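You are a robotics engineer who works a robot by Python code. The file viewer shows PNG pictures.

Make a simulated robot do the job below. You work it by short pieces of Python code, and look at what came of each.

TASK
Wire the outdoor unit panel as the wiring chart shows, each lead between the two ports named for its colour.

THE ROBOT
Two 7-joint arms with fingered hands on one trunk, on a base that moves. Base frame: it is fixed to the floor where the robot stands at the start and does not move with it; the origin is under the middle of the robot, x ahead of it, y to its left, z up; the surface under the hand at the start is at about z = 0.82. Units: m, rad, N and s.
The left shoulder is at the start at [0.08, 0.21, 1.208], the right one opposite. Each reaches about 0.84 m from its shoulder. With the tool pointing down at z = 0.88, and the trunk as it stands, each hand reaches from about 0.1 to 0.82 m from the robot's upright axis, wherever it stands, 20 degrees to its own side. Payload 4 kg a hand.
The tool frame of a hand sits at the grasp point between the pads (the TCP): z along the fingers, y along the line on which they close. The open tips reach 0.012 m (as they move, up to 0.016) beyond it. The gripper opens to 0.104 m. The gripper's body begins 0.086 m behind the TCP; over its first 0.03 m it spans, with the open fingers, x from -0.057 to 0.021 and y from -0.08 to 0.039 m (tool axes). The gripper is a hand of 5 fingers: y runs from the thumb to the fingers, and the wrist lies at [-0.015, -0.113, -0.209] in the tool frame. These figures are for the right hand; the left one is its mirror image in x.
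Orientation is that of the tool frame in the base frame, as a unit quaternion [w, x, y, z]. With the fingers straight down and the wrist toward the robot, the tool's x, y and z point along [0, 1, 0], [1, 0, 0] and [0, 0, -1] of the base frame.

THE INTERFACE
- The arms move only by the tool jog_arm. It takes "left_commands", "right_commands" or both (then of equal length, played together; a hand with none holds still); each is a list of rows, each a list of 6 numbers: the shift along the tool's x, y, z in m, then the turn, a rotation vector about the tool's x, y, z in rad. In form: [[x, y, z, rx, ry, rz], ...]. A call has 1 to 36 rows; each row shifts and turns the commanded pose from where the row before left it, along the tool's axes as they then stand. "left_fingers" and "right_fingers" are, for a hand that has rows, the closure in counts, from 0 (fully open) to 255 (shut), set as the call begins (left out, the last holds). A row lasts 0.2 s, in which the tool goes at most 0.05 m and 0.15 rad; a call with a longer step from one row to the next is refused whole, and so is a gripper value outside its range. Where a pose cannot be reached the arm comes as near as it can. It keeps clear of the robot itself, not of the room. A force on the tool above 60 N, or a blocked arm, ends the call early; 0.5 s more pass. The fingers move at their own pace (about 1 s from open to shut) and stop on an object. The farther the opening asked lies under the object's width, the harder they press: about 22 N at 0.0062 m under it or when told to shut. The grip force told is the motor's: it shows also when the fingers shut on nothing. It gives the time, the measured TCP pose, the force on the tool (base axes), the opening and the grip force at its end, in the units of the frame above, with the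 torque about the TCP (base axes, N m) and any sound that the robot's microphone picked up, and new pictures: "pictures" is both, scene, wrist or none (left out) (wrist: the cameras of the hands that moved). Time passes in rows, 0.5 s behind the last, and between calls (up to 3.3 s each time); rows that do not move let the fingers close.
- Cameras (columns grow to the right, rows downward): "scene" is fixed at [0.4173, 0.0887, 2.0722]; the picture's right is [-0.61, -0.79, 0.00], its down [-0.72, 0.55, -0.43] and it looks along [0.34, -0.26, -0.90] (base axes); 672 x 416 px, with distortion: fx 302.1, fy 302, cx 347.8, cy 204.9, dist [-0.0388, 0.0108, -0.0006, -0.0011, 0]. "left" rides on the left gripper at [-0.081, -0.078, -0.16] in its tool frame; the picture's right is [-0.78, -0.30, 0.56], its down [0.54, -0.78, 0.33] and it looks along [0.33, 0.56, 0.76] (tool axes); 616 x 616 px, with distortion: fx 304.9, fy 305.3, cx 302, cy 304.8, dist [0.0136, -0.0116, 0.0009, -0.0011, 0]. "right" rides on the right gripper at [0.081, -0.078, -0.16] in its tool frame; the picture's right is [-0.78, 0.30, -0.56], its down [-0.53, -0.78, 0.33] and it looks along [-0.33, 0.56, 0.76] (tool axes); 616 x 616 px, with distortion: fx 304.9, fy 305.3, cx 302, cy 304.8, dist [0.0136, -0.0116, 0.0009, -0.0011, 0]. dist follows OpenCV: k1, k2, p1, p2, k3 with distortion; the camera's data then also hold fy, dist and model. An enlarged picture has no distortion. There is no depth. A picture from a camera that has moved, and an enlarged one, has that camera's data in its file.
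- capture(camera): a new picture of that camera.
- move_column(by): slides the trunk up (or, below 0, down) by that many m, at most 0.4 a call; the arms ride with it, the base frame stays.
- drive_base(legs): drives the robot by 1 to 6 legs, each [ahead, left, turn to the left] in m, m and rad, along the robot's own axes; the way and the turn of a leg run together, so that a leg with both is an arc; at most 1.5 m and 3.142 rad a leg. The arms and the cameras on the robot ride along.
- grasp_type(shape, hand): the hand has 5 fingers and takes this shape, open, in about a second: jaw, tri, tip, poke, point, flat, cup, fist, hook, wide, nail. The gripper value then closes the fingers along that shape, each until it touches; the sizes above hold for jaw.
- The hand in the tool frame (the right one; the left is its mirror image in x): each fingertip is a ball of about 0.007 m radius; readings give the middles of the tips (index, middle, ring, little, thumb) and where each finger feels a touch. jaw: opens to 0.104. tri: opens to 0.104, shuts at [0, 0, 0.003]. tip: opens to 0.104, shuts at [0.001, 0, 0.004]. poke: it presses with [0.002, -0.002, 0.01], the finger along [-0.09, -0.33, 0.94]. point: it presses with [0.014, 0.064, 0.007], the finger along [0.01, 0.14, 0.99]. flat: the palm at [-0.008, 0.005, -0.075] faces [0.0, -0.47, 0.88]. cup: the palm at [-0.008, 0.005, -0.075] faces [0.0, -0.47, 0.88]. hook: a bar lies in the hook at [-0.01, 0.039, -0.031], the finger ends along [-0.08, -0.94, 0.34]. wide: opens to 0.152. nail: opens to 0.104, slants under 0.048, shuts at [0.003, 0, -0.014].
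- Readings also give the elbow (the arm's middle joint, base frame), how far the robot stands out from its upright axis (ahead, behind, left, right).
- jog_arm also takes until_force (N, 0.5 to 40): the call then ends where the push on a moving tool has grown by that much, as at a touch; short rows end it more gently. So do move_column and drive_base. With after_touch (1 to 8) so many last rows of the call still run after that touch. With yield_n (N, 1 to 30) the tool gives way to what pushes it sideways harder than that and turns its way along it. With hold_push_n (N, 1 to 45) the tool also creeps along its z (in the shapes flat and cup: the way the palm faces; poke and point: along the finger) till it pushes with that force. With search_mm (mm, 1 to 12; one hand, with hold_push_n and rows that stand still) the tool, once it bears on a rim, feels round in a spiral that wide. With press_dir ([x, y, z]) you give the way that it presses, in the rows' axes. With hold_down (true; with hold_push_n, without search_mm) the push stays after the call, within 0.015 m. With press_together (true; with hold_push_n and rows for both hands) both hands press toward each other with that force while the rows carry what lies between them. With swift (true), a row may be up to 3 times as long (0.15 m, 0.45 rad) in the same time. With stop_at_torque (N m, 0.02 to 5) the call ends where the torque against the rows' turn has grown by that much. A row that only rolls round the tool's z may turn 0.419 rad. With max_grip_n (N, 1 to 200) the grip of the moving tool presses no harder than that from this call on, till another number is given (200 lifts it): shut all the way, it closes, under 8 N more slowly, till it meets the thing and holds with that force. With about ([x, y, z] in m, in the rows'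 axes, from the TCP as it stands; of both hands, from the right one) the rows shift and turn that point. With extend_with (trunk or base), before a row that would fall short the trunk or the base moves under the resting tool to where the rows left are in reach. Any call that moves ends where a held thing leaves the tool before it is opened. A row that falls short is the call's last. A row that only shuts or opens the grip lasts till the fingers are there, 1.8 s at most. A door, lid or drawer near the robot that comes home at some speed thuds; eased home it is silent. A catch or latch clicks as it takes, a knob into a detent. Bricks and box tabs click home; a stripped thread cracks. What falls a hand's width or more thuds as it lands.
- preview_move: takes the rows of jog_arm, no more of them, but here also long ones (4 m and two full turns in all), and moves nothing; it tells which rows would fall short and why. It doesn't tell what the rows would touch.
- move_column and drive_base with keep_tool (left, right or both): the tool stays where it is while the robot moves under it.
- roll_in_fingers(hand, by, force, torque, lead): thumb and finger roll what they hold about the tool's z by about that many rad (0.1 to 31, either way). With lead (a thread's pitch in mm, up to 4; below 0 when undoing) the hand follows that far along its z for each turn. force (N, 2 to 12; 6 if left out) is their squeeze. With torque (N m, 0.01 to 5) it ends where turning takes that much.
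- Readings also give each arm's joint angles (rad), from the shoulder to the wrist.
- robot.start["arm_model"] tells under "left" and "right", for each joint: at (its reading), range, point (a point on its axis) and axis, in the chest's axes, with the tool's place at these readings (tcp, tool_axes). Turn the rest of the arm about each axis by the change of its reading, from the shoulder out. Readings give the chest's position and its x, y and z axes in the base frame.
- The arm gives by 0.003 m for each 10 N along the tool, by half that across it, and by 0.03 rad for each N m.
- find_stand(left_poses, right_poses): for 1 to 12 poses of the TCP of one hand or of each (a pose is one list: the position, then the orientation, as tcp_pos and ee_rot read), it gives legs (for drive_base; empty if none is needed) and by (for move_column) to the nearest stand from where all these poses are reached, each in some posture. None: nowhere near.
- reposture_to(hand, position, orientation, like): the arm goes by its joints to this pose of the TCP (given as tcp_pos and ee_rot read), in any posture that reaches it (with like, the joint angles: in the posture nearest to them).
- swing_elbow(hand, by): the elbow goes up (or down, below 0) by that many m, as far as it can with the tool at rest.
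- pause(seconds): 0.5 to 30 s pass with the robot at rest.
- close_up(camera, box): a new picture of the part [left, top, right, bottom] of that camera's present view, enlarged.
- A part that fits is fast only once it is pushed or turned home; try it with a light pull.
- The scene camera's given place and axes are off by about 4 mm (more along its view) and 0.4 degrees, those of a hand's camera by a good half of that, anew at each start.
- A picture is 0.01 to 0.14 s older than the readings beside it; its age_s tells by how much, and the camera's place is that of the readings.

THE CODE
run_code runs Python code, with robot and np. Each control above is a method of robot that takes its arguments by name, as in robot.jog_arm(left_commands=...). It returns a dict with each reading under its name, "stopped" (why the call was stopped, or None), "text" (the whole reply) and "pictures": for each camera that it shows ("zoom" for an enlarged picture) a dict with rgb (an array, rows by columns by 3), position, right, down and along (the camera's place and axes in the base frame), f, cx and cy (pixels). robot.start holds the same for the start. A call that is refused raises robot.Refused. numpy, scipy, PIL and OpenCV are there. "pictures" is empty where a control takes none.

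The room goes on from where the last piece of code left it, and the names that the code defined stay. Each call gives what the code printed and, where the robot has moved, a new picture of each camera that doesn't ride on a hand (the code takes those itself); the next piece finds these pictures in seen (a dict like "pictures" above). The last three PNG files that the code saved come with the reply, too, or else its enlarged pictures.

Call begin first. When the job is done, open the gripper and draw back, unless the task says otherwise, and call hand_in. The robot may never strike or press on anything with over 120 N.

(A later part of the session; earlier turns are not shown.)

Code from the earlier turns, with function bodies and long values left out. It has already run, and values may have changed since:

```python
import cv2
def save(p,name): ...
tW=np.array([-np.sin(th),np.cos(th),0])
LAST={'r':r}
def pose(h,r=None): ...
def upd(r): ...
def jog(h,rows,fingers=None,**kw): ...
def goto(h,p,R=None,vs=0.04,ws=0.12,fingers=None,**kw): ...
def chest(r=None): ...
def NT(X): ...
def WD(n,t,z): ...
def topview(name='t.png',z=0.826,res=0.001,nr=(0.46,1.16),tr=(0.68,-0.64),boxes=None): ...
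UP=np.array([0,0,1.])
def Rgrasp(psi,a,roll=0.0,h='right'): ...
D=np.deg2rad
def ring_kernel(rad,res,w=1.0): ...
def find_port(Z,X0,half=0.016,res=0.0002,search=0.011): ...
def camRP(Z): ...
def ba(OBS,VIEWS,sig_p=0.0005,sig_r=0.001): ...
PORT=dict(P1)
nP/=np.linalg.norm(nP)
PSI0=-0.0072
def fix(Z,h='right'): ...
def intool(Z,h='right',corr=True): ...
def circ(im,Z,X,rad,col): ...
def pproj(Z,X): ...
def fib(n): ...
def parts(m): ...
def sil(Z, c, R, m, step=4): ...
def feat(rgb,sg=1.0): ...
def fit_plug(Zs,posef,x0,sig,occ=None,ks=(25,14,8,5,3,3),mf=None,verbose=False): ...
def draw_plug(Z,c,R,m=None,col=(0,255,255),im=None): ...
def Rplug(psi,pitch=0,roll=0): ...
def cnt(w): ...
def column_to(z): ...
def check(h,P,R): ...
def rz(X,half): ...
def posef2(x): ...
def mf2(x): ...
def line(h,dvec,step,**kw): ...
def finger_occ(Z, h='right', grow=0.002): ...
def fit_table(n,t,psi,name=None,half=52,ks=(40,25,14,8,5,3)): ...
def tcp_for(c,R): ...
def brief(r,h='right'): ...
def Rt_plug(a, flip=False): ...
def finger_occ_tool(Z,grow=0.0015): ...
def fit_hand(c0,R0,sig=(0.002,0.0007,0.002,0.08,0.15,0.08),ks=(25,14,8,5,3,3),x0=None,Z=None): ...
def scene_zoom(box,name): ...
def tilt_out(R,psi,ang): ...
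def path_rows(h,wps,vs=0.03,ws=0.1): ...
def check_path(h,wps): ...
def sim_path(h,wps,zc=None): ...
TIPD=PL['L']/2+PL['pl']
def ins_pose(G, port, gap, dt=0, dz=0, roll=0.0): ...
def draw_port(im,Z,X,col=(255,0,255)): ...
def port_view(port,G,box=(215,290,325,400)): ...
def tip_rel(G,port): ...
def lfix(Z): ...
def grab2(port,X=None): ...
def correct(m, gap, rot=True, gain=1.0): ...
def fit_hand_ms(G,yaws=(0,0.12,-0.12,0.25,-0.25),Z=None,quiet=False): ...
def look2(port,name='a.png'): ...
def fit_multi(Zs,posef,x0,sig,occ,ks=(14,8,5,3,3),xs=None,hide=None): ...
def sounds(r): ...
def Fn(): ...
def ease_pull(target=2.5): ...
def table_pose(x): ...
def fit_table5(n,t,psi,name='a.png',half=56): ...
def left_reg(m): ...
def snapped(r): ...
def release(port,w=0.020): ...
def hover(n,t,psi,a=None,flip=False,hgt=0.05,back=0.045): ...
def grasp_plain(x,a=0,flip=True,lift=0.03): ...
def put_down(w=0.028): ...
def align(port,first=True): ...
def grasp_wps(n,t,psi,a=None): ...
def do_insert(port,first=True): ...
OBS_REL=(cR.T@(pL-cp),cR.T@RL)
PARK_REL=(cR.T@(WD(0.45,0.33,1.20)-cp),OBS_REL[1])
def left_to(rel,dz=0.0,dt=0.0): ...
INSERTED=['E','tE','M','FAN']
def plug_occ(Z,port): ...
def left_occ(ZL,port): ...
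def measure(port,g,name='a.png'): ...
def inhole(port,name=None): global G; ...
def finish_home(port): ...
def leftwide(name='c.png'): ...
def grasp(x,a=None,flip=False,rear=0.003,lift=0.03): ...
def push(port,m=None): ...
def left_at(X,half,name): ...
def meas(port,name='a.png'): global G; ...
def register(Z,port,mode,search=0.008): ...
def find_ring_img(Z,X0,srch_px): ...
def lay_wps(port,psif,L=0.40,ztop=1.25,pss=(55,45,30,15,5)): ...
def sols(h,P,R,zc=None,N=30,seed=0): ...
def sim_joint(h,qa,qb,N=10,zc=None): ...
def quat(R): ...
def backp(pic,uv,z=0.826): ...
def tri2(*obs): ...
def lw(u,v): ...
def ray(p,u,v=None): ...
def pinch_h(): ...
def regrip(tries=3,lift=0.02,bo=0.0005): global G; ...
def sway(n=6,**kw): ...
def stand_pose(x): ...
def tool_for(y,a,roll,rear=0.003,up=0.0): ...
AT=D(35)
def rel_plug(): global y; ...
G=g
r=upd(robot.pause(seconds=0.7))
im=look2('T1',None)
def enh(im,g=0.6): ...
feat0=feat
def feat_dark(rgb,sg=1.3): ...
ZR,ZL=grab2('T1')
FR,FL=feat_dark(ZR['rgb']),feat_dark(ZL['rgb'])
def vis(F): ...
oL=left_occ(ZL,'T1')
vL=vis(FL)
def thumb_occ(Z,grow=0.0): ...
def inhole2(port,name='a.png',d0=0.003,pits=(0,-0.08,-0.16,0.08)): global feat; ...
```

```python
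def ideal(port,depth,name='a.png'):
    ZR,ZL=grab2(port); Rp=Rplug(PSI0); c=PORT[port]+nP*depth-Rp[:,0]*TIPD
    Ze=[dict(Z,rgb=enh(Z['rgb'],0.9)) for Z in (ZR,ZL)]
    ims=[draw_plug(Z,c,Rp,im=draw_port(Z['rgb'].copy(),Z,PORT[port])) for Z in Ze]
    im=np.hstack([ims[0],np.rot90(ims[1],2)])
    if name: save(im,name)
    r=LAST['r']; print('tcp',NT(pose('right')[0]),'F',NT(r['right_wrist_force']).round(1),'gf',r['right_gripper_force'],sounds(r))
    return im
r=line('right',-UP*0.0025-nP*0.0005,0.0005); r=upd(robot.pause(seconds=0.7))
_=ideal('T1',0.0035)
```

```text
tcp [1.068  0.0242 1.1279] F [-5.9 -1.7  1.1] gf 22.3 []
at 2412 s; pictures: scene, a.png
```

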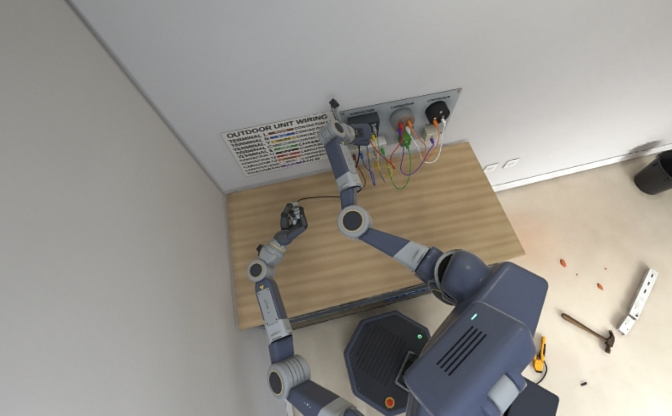

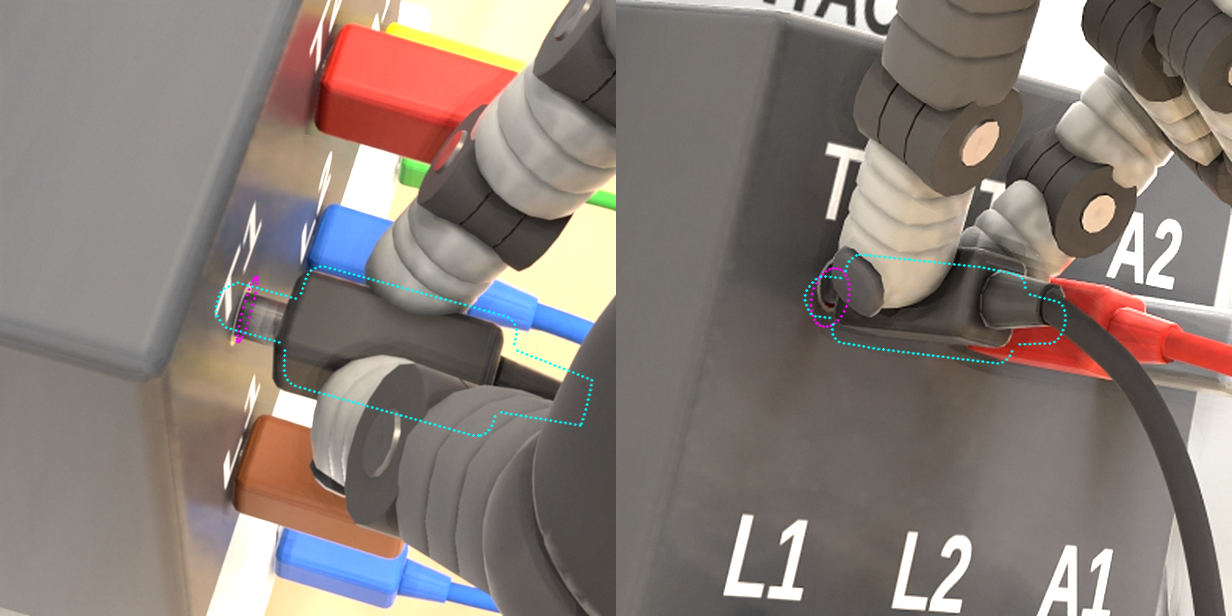

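```python
ims=[]
for i in range(2):
    r=line('right',nP*0.0025-UP*0.0002,0.0006,until_force=7)
    ims.append(ideal('T1',0.006,None))
    if snapped(r): print('SNAP'); break
save(np.vstack(ims),'a.png')
```

```text
tcp [1.0683 0.0251 1.1268] F [-7.4 -1.8  1.1] gf 22.0 []
tcp [1.0709 0.0236 1.1263] F [-10.1  -1.2   1. ] gf 22.4 []
at 2415 s; pictures: scene, a.png
```

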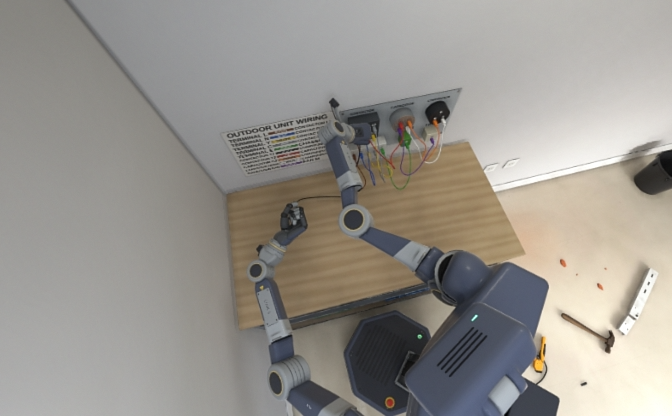

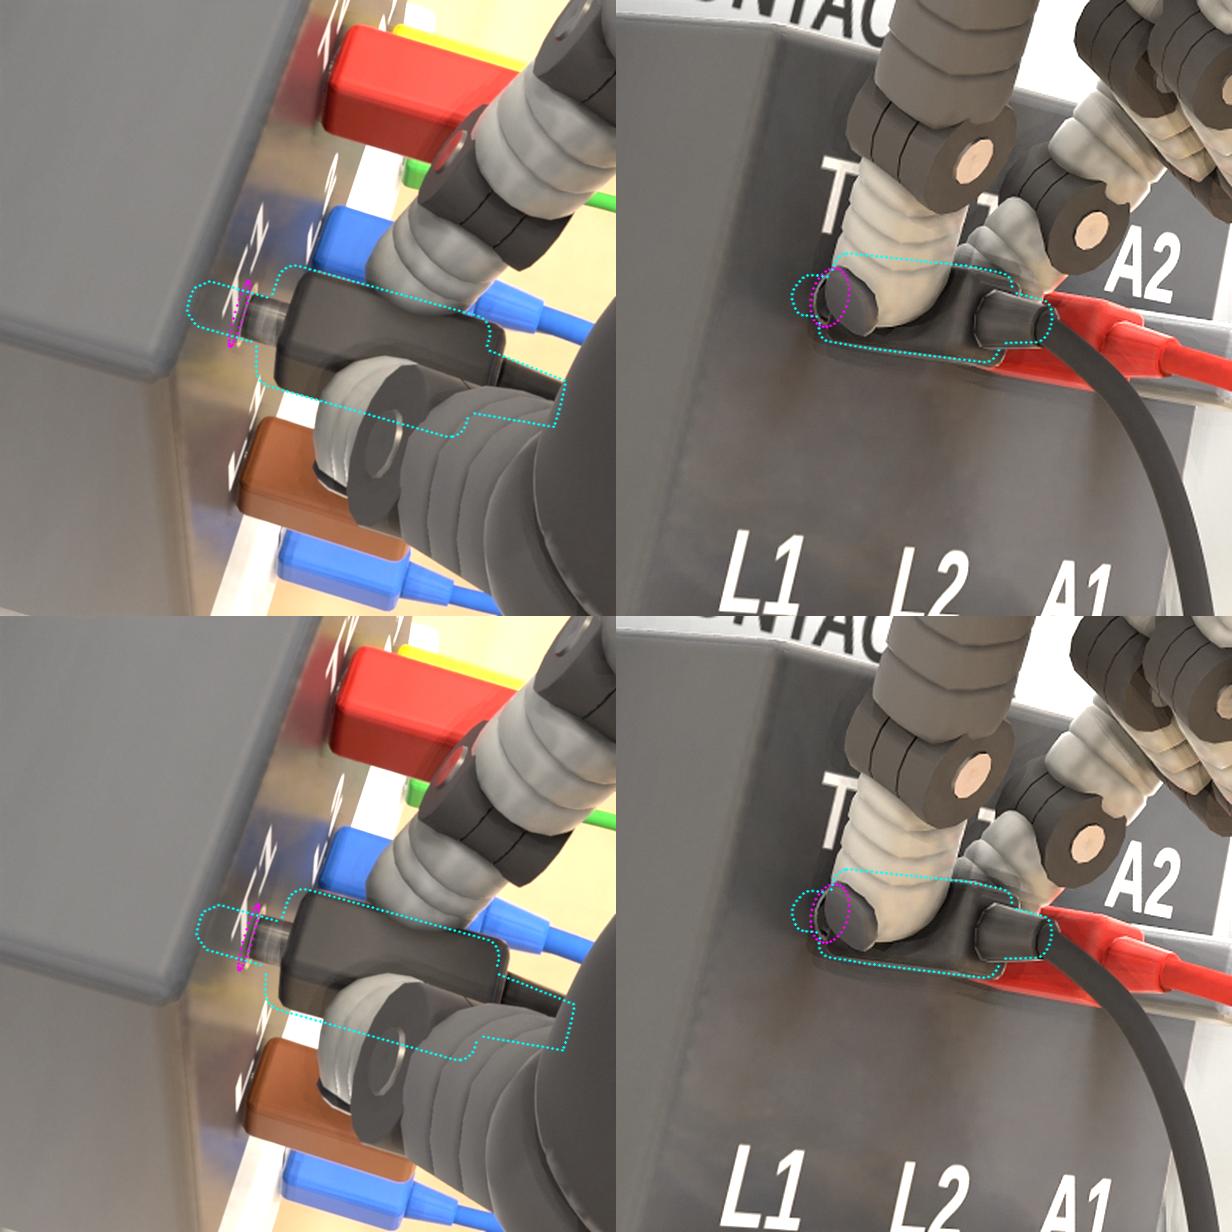

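```python
ims=[]; sn=False
for i in range(3):
    r=line('right',nP*0.002-tW*0.0002,0.0006,until_force=6)
    ims.append(ideal('T1',0.008,None))
    if snapped(r): print('SNAP'); sn=True; break
    if -NT(r['right_wrist_force'])[0]>15: break
save(np.vstack(ims[-2:]),'a.png')
```

```text
tcp [1.0705 0.0234 1.1273] F [-10.9  -1.    1.4] gf 22.2 []
tcp [1.0744 0.0244 1.1266] F [-9.2 -1.1  1.2] gf 22.2 ['heard: snap']
SNAP
at 2417 s; pictures: scene, a.png
```

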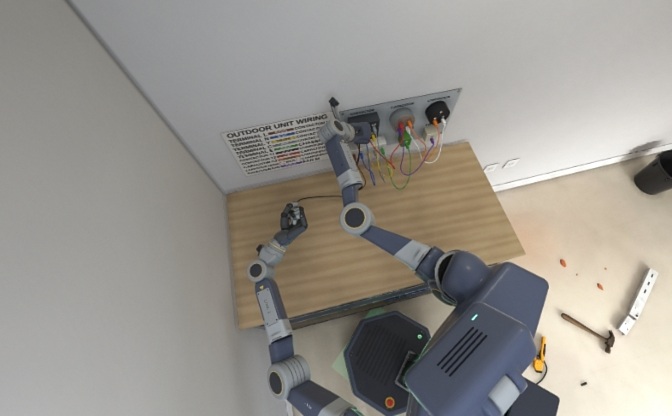

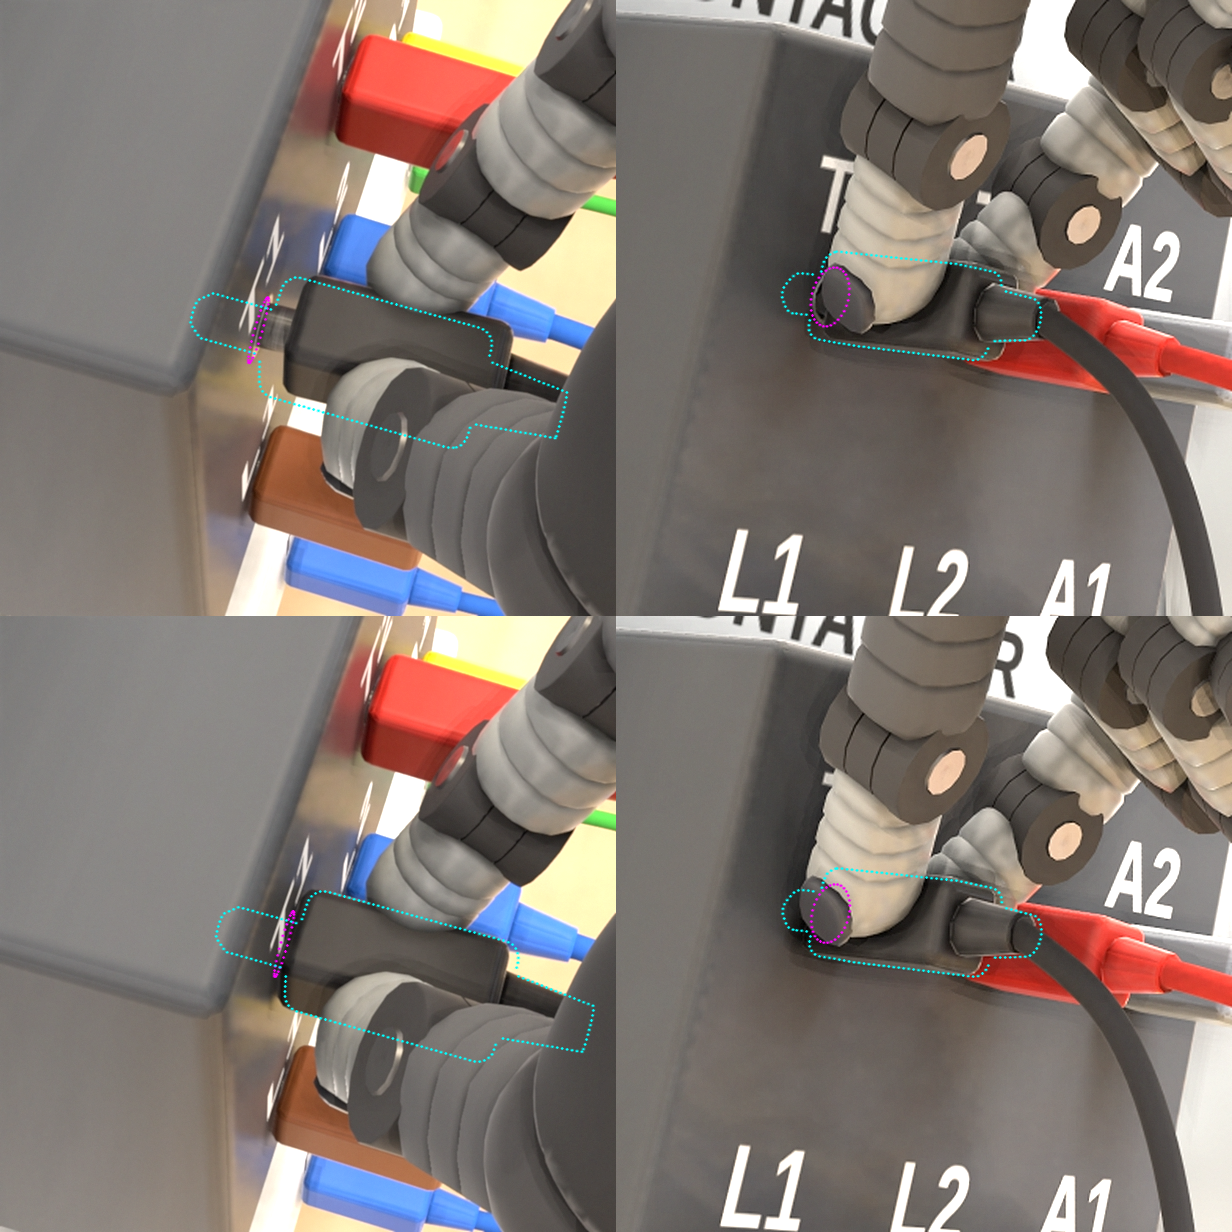

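```python
finish_home('T1'); INSERTED.append('T1')
release('T1',w=0.018)
leftwide('b.png')
```

```text
home F [-9.6 -1.3  2.1]
pull F [ 2.1 -0.8  0.7] steps 3 tcp [1.0722 0.0244 1.126 ]
tcp [1.0725 0.0241 1.1258] F [ 0.3 -0.6 -0.2] w 0.021 gf 0.1 tips [0.0011, 0.0169, 0.0036] [0.0011, -0.017, 0.0028] touch None []
pulled back mm 3.6 []
at 2428 s; pictures: scene, a.png, b.png
```

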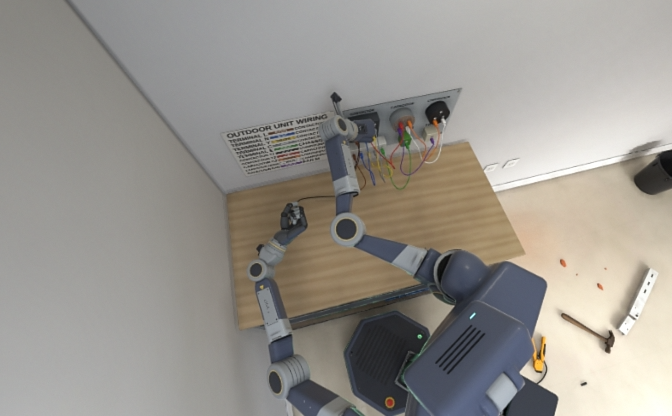

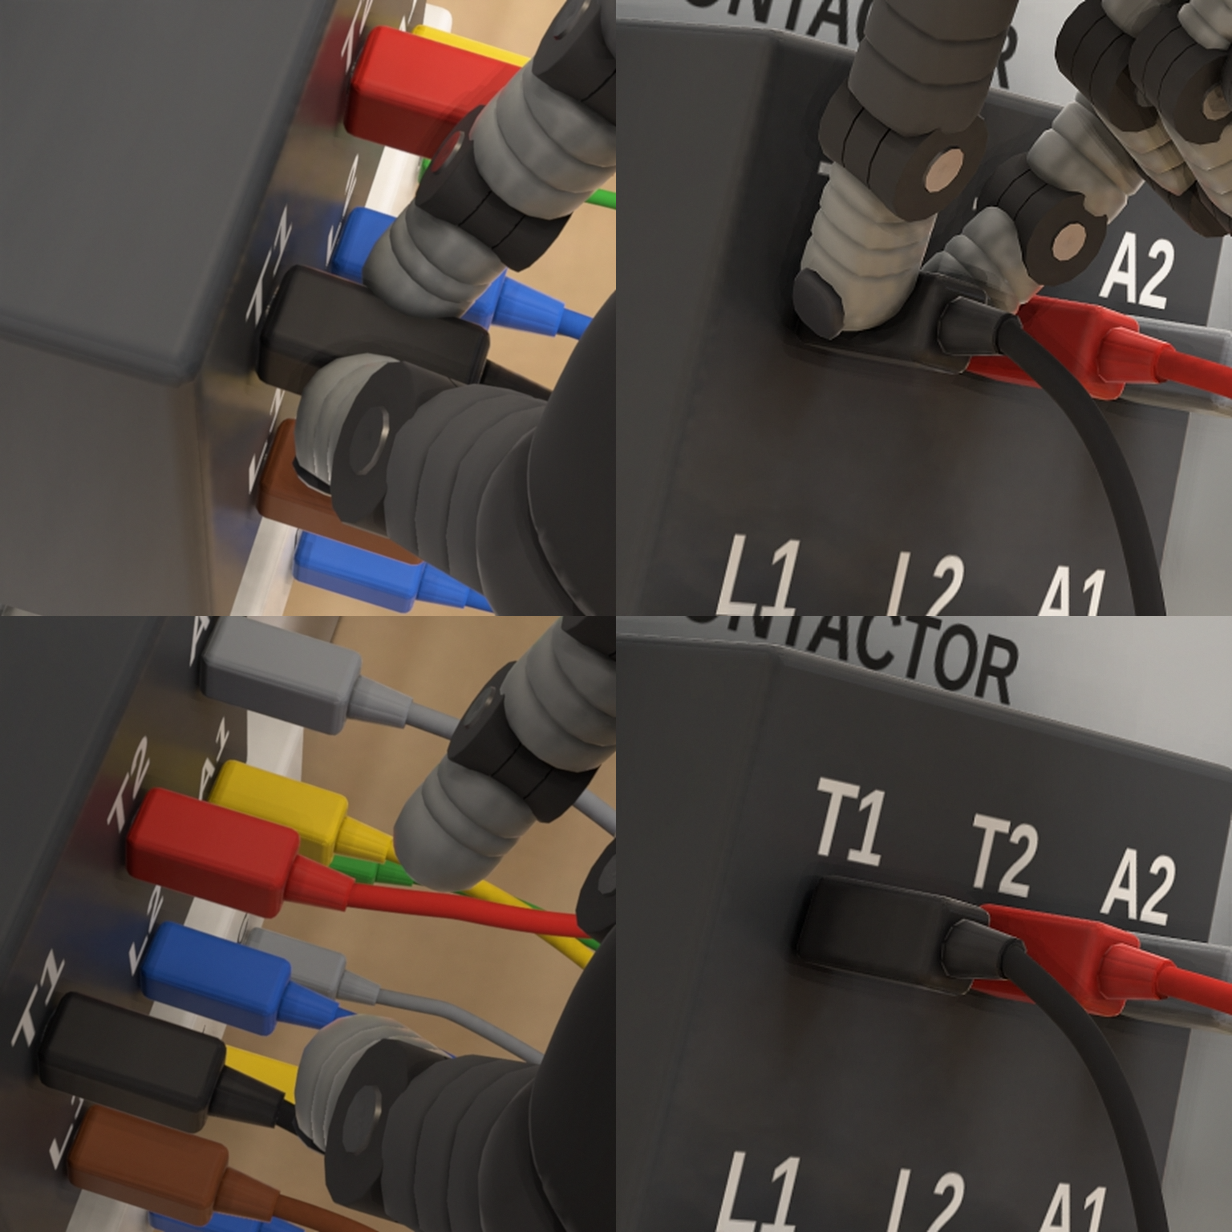

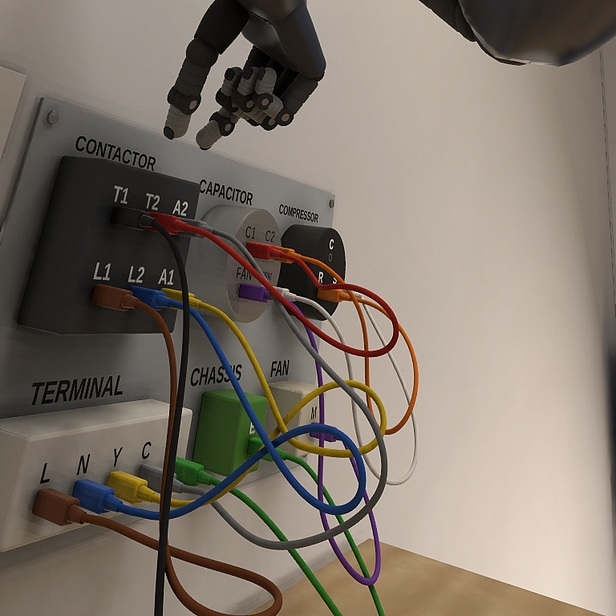

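```python
left_at(WD(1.0,0.04,0.98),110,'a.png')
print(left_to(PARK_REL,dz=-0.05,dt=0.06))
r=goto('right',WD(0.96,0.06,1.22),Rgrasp(D(15),AT),vs=0.025)
_=topview('t.png',nr=(0.66,1.16),tr=(0.68,-0.3))
print(LAST['r']['right_joint angles'])
```

```text
left at [0.449 0.392 1.187] elbow [0.02 0.37 1.04] [1.375, 0.59, -1.391, 1.758, -0.803, 1.396, -0.525]
True
[-0.386, 1.627, 1.286, 1.449, -1.913, -1.058, 1.274]
at 2434 s; pictures: scene, a.png, t.png
```

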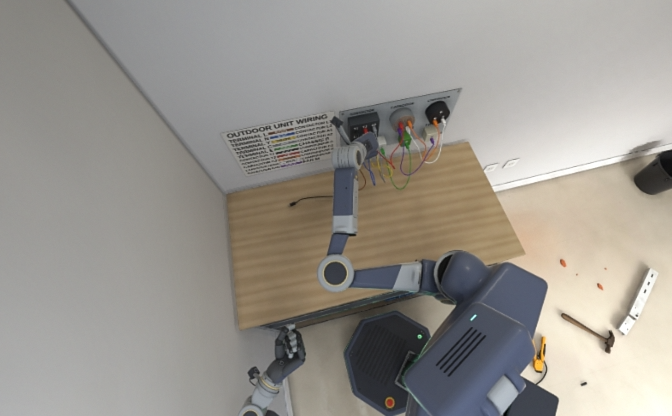

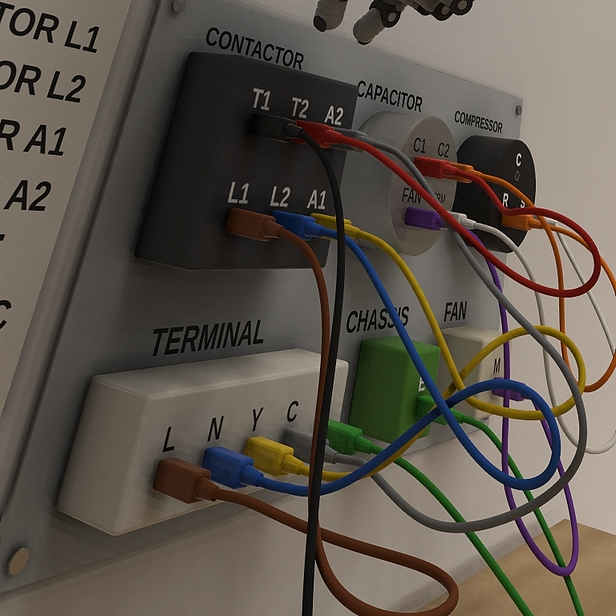

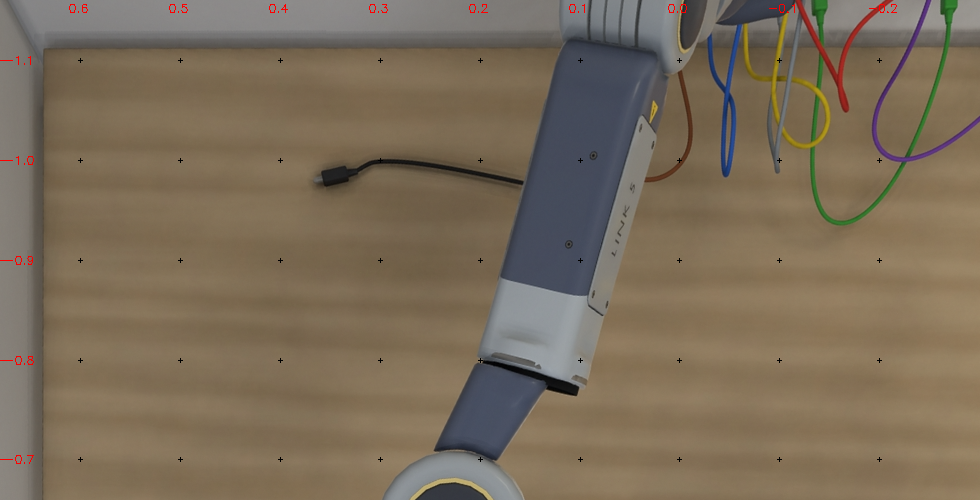

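```python
wps=[(WD(0.95,0.25,1.17),Rgrasp(D(60),AT)),(WD(0.97,0.34,1.02),Rgrasp(D(98),AT))]
sim_path('right',wps+grasp_wps(0.984,0.345,D(102)))
if check_path('right',wps):
    r=jog('right',path_rows('right',wps,0.025,0.08),until_force=4); print(r['right_joint angles'],NT(r['right_elbow']).round(2))
    hover(0.984,0.345,D(102),back=0.035)
    x,im=fit_table5(0.984,0.345,D(102),'a.png')
save(robot.capture(camera='right')['pictures']['right'],'b.png')
```

```text
[-0.51  1.6   1.45  1.39 -1.36 -0.87  0.57] 0.0 0.0 [0.49 0.24 1.29] [0.79 0.19 1.33]
[-0.18  1.37  1.61  0.92 -0.69 -0.87 -0.22] 0.0 0.0 [0.58 0.2  1.23] [0.88 0.19 1.18]
[ 0.13  1.15  1.67  0.48 -0.51 -0.68 -0.49] 0.0 0.0 [0.64 0.13 1.17] [0.91 0.15 1.05]
[ 0.29  1.06  1.56  0.03 -0.64 -0.37 -0.27] 0.005 0.014 [0.65 0.09 1.14] [0.89 0.19 1.  ]
[-0.188, 1.456, 1.792, 0.955, -0.789, -0.81, -0.335] [0.58 0.21 1.26]
q [0.122, 1.166, 1.794, 0.476, -0.59, -0.641, -0.529] elbow [0.64 0.14 1.18]
flat fit [0.9905 0.347 ] 102.6 q 0.86 | free [0.9904 0.3469] [102.6  -0.2  -3.3] q 0.90
at 2452 s; pictures: scene, a.png, b.png
```

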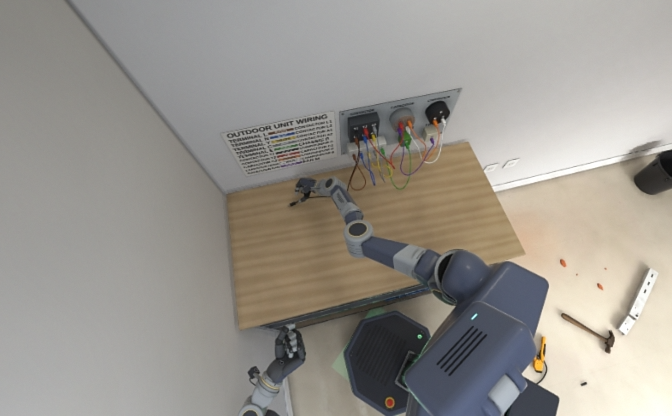

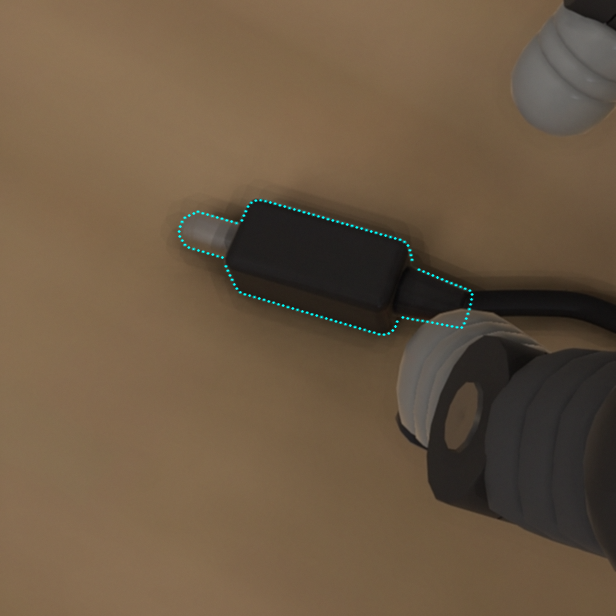

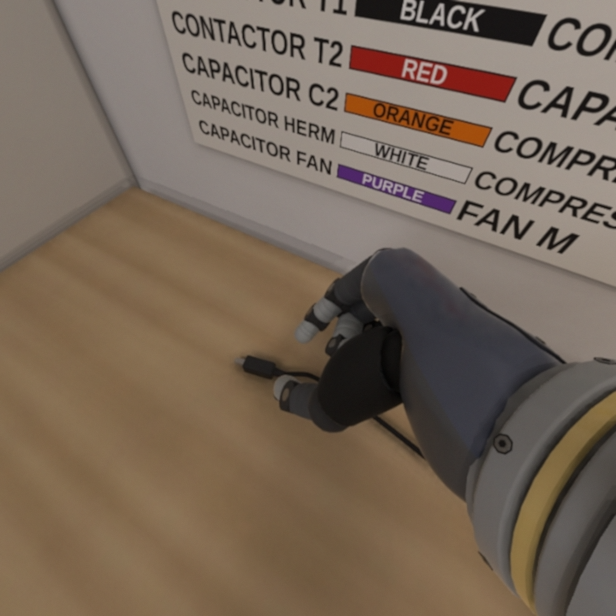

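```python
r=upd(robot.move_column(by=float(1.20-chest()[0][2]),keep_tool='right')); print(r['right_joint angles'],NT(r['right_elbow']).round(2),NT(pose('left')[0]))
upd(robot.pause(seconds=0.5))
x,im=fit_table5(x[0],x[1],x[2],None)
if check_path('right',grasp_wps(*x[:3])):
    G=grasp(x,lift=0.02)
    brief(LAST['r']); print(pinch_h()); sway(6)
    g,im,qq=fit_hand_ms(G); save(im,'b.png')
```

```text
[-0.014, 1.358, 1.817, 0.777, -0.703, -0.826, -0.48] [0.62 0.17 1.14] [0.4482 0.3913 1.0976]
flat fit [0.9906 0.347 ] 102.7 q 0.84 | free [0.9904 0.3468] [102.6  -0.3  -3.4] q 0.88
STOPPED: stopped in row 7 (right hand): the force on the tool changed by as much as was asked; the commanded pose now lies on the row's line, as far along as the tool got
tcp [0.9933 0.3416 0.8334] F [ 0.6 -0.5  1.4] w 0.0249 gf 0.1 tips [0.0001, 0.0199, 0.004] [-0.0002, -0.0207, 0.0026] touch [None, None, None, None, [-0.0049, -0.0231, 0.0122]] []
before closing: ahead of pinch 3.2 side -1.7 dpsi 0.4 q 0.82
tcp [0.9922 0.3426 0.8543] F [ 0.6 -0.8  0.5] w 0.0073 gf 21.8 tips [0.0013, 0.0083, 0.004] [-0.0005, -0.0104, 0.0018] touch [[0.0007, 0.0051, 0.0034], None, None, None, [0.0006, -0.0066, 0.0025]] []
hand: c [0.2 0.8 9.5] roll,pitch(dn),yaw [-1.2 -0.3  5. ] q 0.90
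tcp [0.9922 0.3426 0.8543] F [ 0.6 -0.8  0.5] w 0.0073 gf 21.8 tips [0.0013, 0.0083, 0.004] [-0.0005, -0.0104, 0.0018] touch [[0.0007, 0.0051, 0.0034], None, None, None, [0.0006, -0.0066, 0.0025]] []
(2.8, 3.1)
[(0.0013, -0.0005, 0.0187, 22.1), (0.0013, 0.0017, 0.0194, 21.7), (0.0013, 0.0017, 0.0194, 22.0), (0.0013, 0.0017, 0.0194, 21.6), (0.0013, 0.0017, 0.0194, 21.8), (0.0013, 0.0017, 0.0194, 21.9)]
hand: c [0.8 0.7 9.6] roll,pitch(dn),yaw [ 1.1 -0.2  2.5] q 0.89
at 2470 s; pictures: scene, a.png, b.png
```

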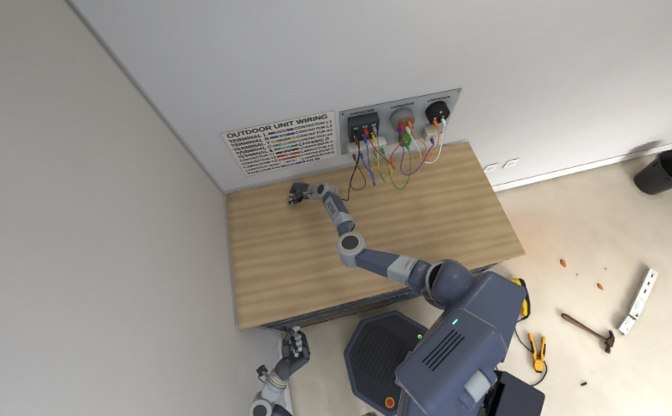

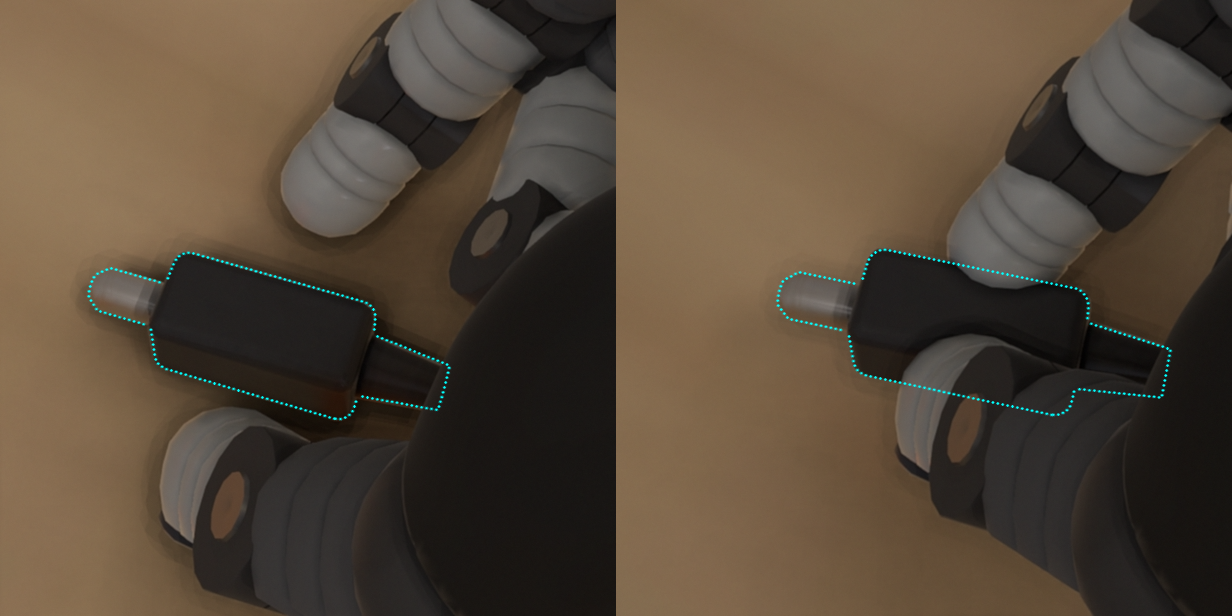

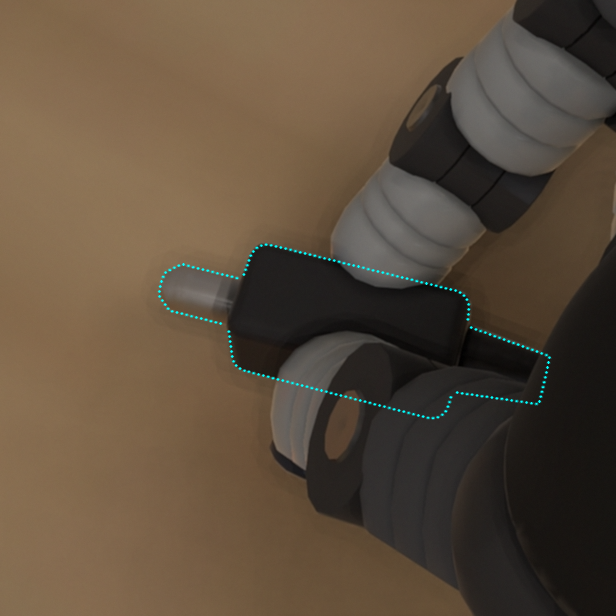

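```python
G=g
r=line('right',[0,0,0.03],0.01)
r=column_to(1.42); brief(r)
wC=[(WD(0.93,0.36,1.28),Rgrasp(D(70),D(40))),(WD(0.85,0.22,1.42),Rgrasp(D(50),D(50))),(WD(0.83,0.02,1.46),Rgrasp(D(28),D(50))),(WD(0.85,-0.18,1.42),Rgrasp(D(10),D(45))),(WD(0.93,-0.31,1.29),Rgrasp(D(2),D(38))),(WD(1.02,-0.3315,1.15),Rgrasp(D(0),AT))]
print([round(float(np.linalg.norm(w[0]-WD(1.05,0.025,1.122))),2) for w in wC])
sim_path('right',wC); print(check_path('right',wC))
_=topview('t.png',nr=(0.66,1.16),tr=(0.68,-0.3))
```

```text
tcp [0.9931 0.3427 1.104 ] F [ 0.7  0.7 -0.8] w 0.0072 gf 22.5 tips [0.0013, 0.0083, 0.004] [0.0002, -0.0121, 0.0021] touch [[0.0013, 0.0046, 0.0038], None, None, None, [0.0007, -0.0067, 0.0022]] []
[0.39, 0.41, 0.4, 0.41, 0.39, 0.36]
[-0.58  1.56  1.5   1.25 -1.26 -0.75  0.6 ] 0.0 0.0 [0.47 0.25 1.41] [0.77 0.26 1.43]
[-0.9   1.7   1.19  1.84 -1.48 -0.92  0.74] 0.0 0.0 [0.38 0.24 1.45] [0.65 0.16 1.54]
[-0.76  1.84  0.97  2.08 -1.69 -0.98  0.62] 0.0 0.0 [0.42 0.24 1.49] [0.63 0.04 1.58]
[-0.17  1.97  1.19  2.03 -1.52 -0.89  0.31] 0.0 0.0 [0.58 0.19 1.53] [ 0.67 -0.1   1.56]
[ 0.38  1.67  1.57  1.63 -1.26 -0.75  0.37] 0.0 0.0 [0.7  0.09 1.45] [ 0.79 -0.2   1.45]
[ 0.59  1.34  1.6   1.07 -1.42 -0.58  0.92] 0.0 0.0 [0.72 0.03 1.35] [ 0.89 -0.22  1.31]
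True
at 2474 s; pictures: scene, t.png
```

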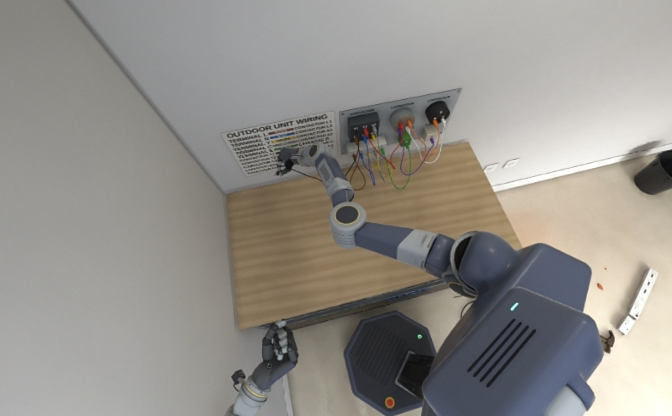

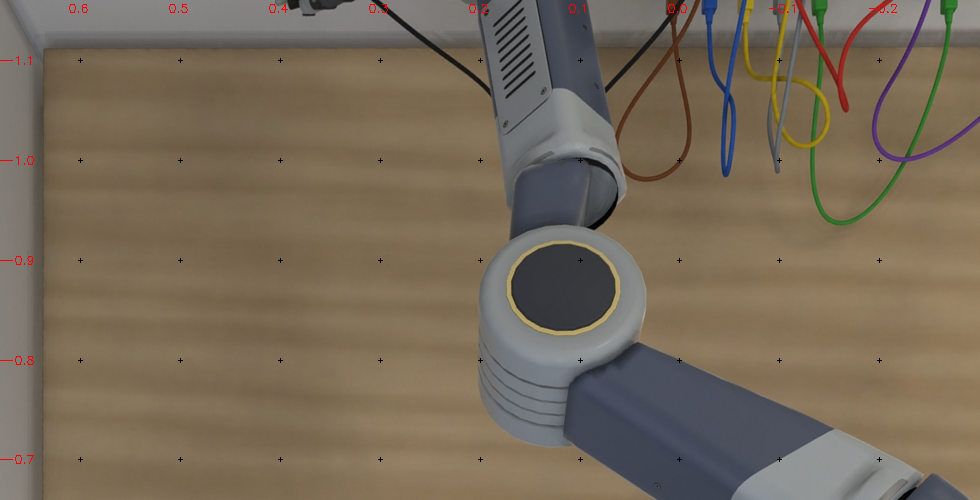

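```python
for w in wC[:3]:
    r=jog('right',path_rows('right',[w],0.015,0.06),until_force=3); brief(r); print(r['right_joint angles'],NT(r['right_elbow']).round(2))
    if r['stopped']: break
g,im,qq=fit_hand_ms(G); save(im,'b.png')
leftwide('a.png')
```

```text
tcp [0.93   0.3605 1.282 ] F [ 0.2 -0.8 -0.1] w 0.0072 gf 21.9 tips [0.0013, 0.0083, 0.004] [0.0002, -0.0121, 0.0021] touch [[0.0015, 0.0056, 0.0027], None, None, None, [0.0009, -0.0064, 0.0025]] []
[-0.579, 1.653, 1.628, 1.255, -1.361, -0.67, 0.56] [0.47 0.25 1.44]
tcp [0.8486 0.2205 1.4191] F [-0.5 -1.   0.9] w 0.0072 gf 22.1 tips [0.0013, 0.0083, 0.004] [0.0002, -0.0121, 0.0021] touch [[0.0011, 0.0053, 0.0029], None, None, None, [0.0012, -0.0072, 0.0019]] []
[-0.909, 1.696, 1.197, 1.857, -1.461, -0.906, 0.719] [0.38 0.24 1.45]
tcp [0.8299 0.0192 1.4584] F [ 0.2 -0.1 -0.4] w 0.0064 gf 22.0 tips [0.0017, 0.0092, 0.0032] [-0.0007, -0.0111, 0.0018] touch [[0.0011, 0.0059, 0.0043], None, None, None, [0.0006, -0.006, 0.0026]] []
[-0.71, 1.772, 0.941, 2.098, -1.616, -1.056, 0.593] [0.44 0.24 1.47]
hand: c [ 2.2 -0.3  7.1] roll,pitch(dn),yaw [2.5 0.1 5.4] q 0.84
at 2501 s; pictures: scene, b.png, a.png
```

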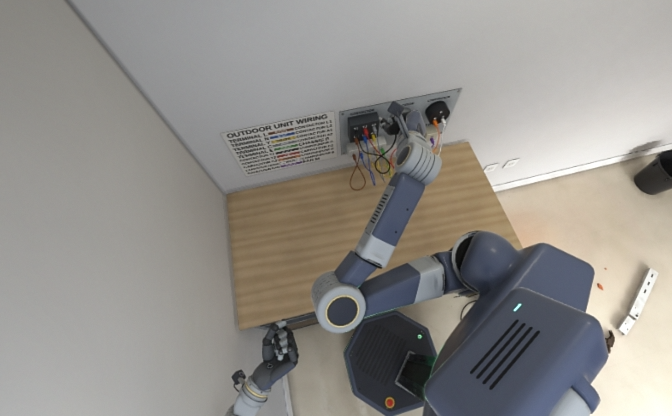

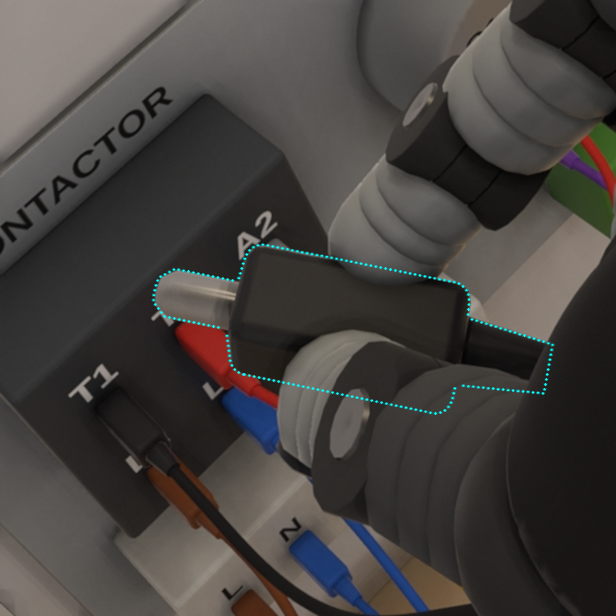

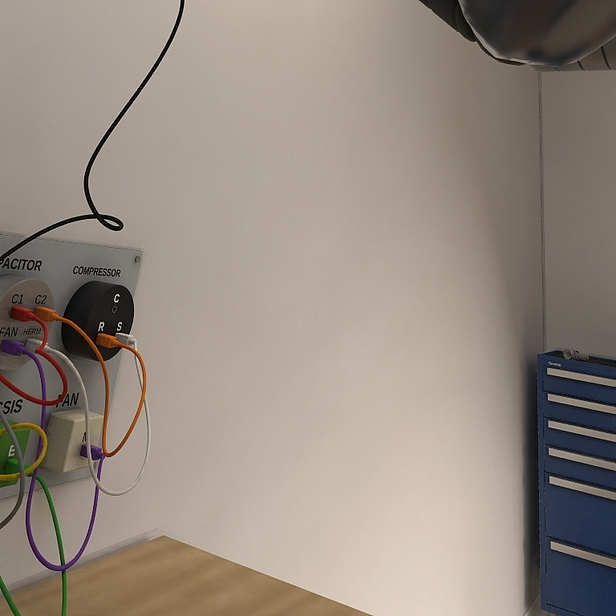

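```python
for w in wC[3:5]:
    r=jog('right',path_rows('right',[w],0.015,0.06),until_force=3); brief(r); print(r['right_joint angles'],NT(r['right_elbow']).round(2))
    if r['stopped']: break
g,im,qq=fit_hand_ms(G); save(im,'b.png')
leftwide('a.png')
```

```text
tcp [ 0.849  -0.182   1.4205] F [-0.8  0.8 -0.5] w 0.0067 gf 21.9 tips [0.0012, 0.0095, 0.0034] [0.0012, -0.0108, 0.0016] touch [[0.0017, 0.0049, 0.0037], None, None, None, [0.0014, -0.0073, 0.0031]] []
[-0.124, 1.883, 1.154, 2.04, -1.457, -0.984, 0.311] [0.59 0.19 1.51]
tcp [ 0.9315 -0.3077  1.2901] F [-0.5 -0.3 -0.1] w 0.0067 gf 22.1 tips [0.0012, 0.0095, 0.0034] [0.0011, -0.012, 0.0025] touch [[0.0017, 0.0055, 0.0039], None, None, None, [0.001, -0.0075, 0.0025]] []
[0.374, 1.649, 1.539, 1.628, -1.243, -0.785, 0.377] [0.7  0.09 1.44]
hand: c [2.  0.2 9. ] roll,pitch(dn),yaw [ 3.3 -6.6 -1.1] q 0.95
at 2519 s; pictures: scene, b.png, a.png
```

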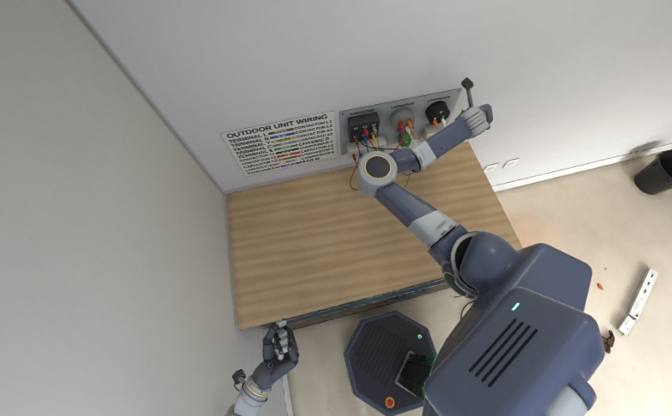

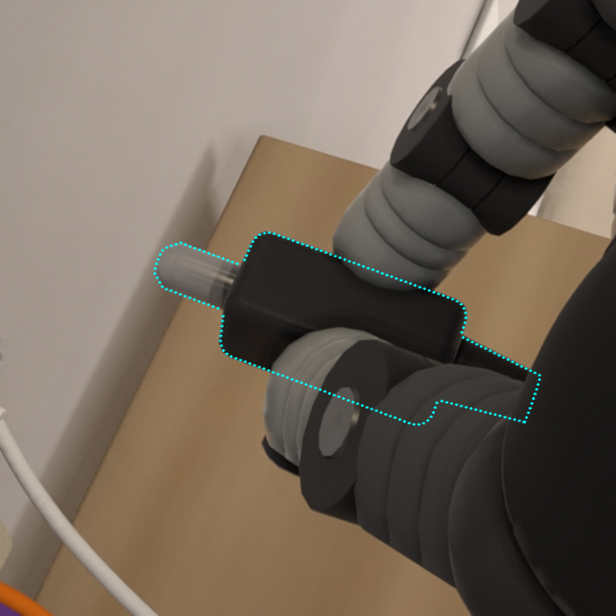

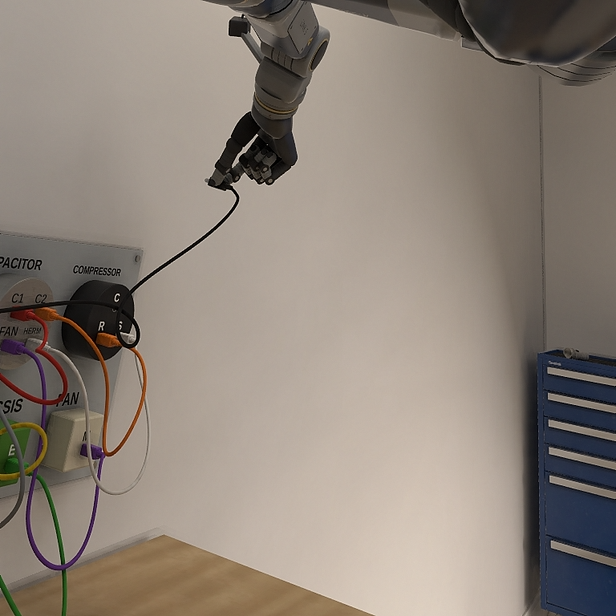

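```python
G=g
r=upd(robot.move_column(by=float(1.31-chest()[0][2]),until_force=4)); brief(r)
r=jog('right',path_rows('right',[(WD(1.02,-0.3315,1.14),Rgrasp(D(0),D(31)))],0.012,0.06),until_force=3); brief(r); print(r['right_joint angles'],NT(r['right_elbow']).round(2))
print(left_to(OBS_REL,dz=0.10))
g,im,qq=fit_hand_ms(G)
leftwide('b.png')
save(enh(look2('cC',None),0.9),'a.png')
```

```text
tcp [ 0.9314 -0.3076  1.1821] F [0.6 0.7 0.4] w 0.007 gf 21.3 tips [0.0012, 0.0095, 0.0034] [0.0007, -0.0124, 0.0026] touch [[0.0001, 0.0055, 0.0026], None, None, None, [0.0008, -0.0071, 0.0033]] []
tcp [ 1.0196 -0.333   1.1398] F [0.1 0.4 0.4] w 0.007 gf 21.9 tips [0.0012, 0.0095, 0.0034] [0.0007, -0.0124, 0.0026] touch [[0.0013, 0.0046, 0.0034], None, None, None, [0.0018, -0.0075, 0.0035]] []
[0.597, 1.527, 1.503, 1.082, -1.587, -0.798, 0.908] [0.72 0.02 1.3 ]
left at [0.806 0.309 1.285] elbow [0.32 0.43 1.18] [-0.063, 1.134, -0.908, 0.834, -0.609, 0.89, -0.752]
True
hand: c [ 1.3 -0.   8.8] roll,pitch(dn),yaw [ 0.1 -7.   3.1] q 1.00
at 2536 s; pictures: scene, b.png, a.png
```

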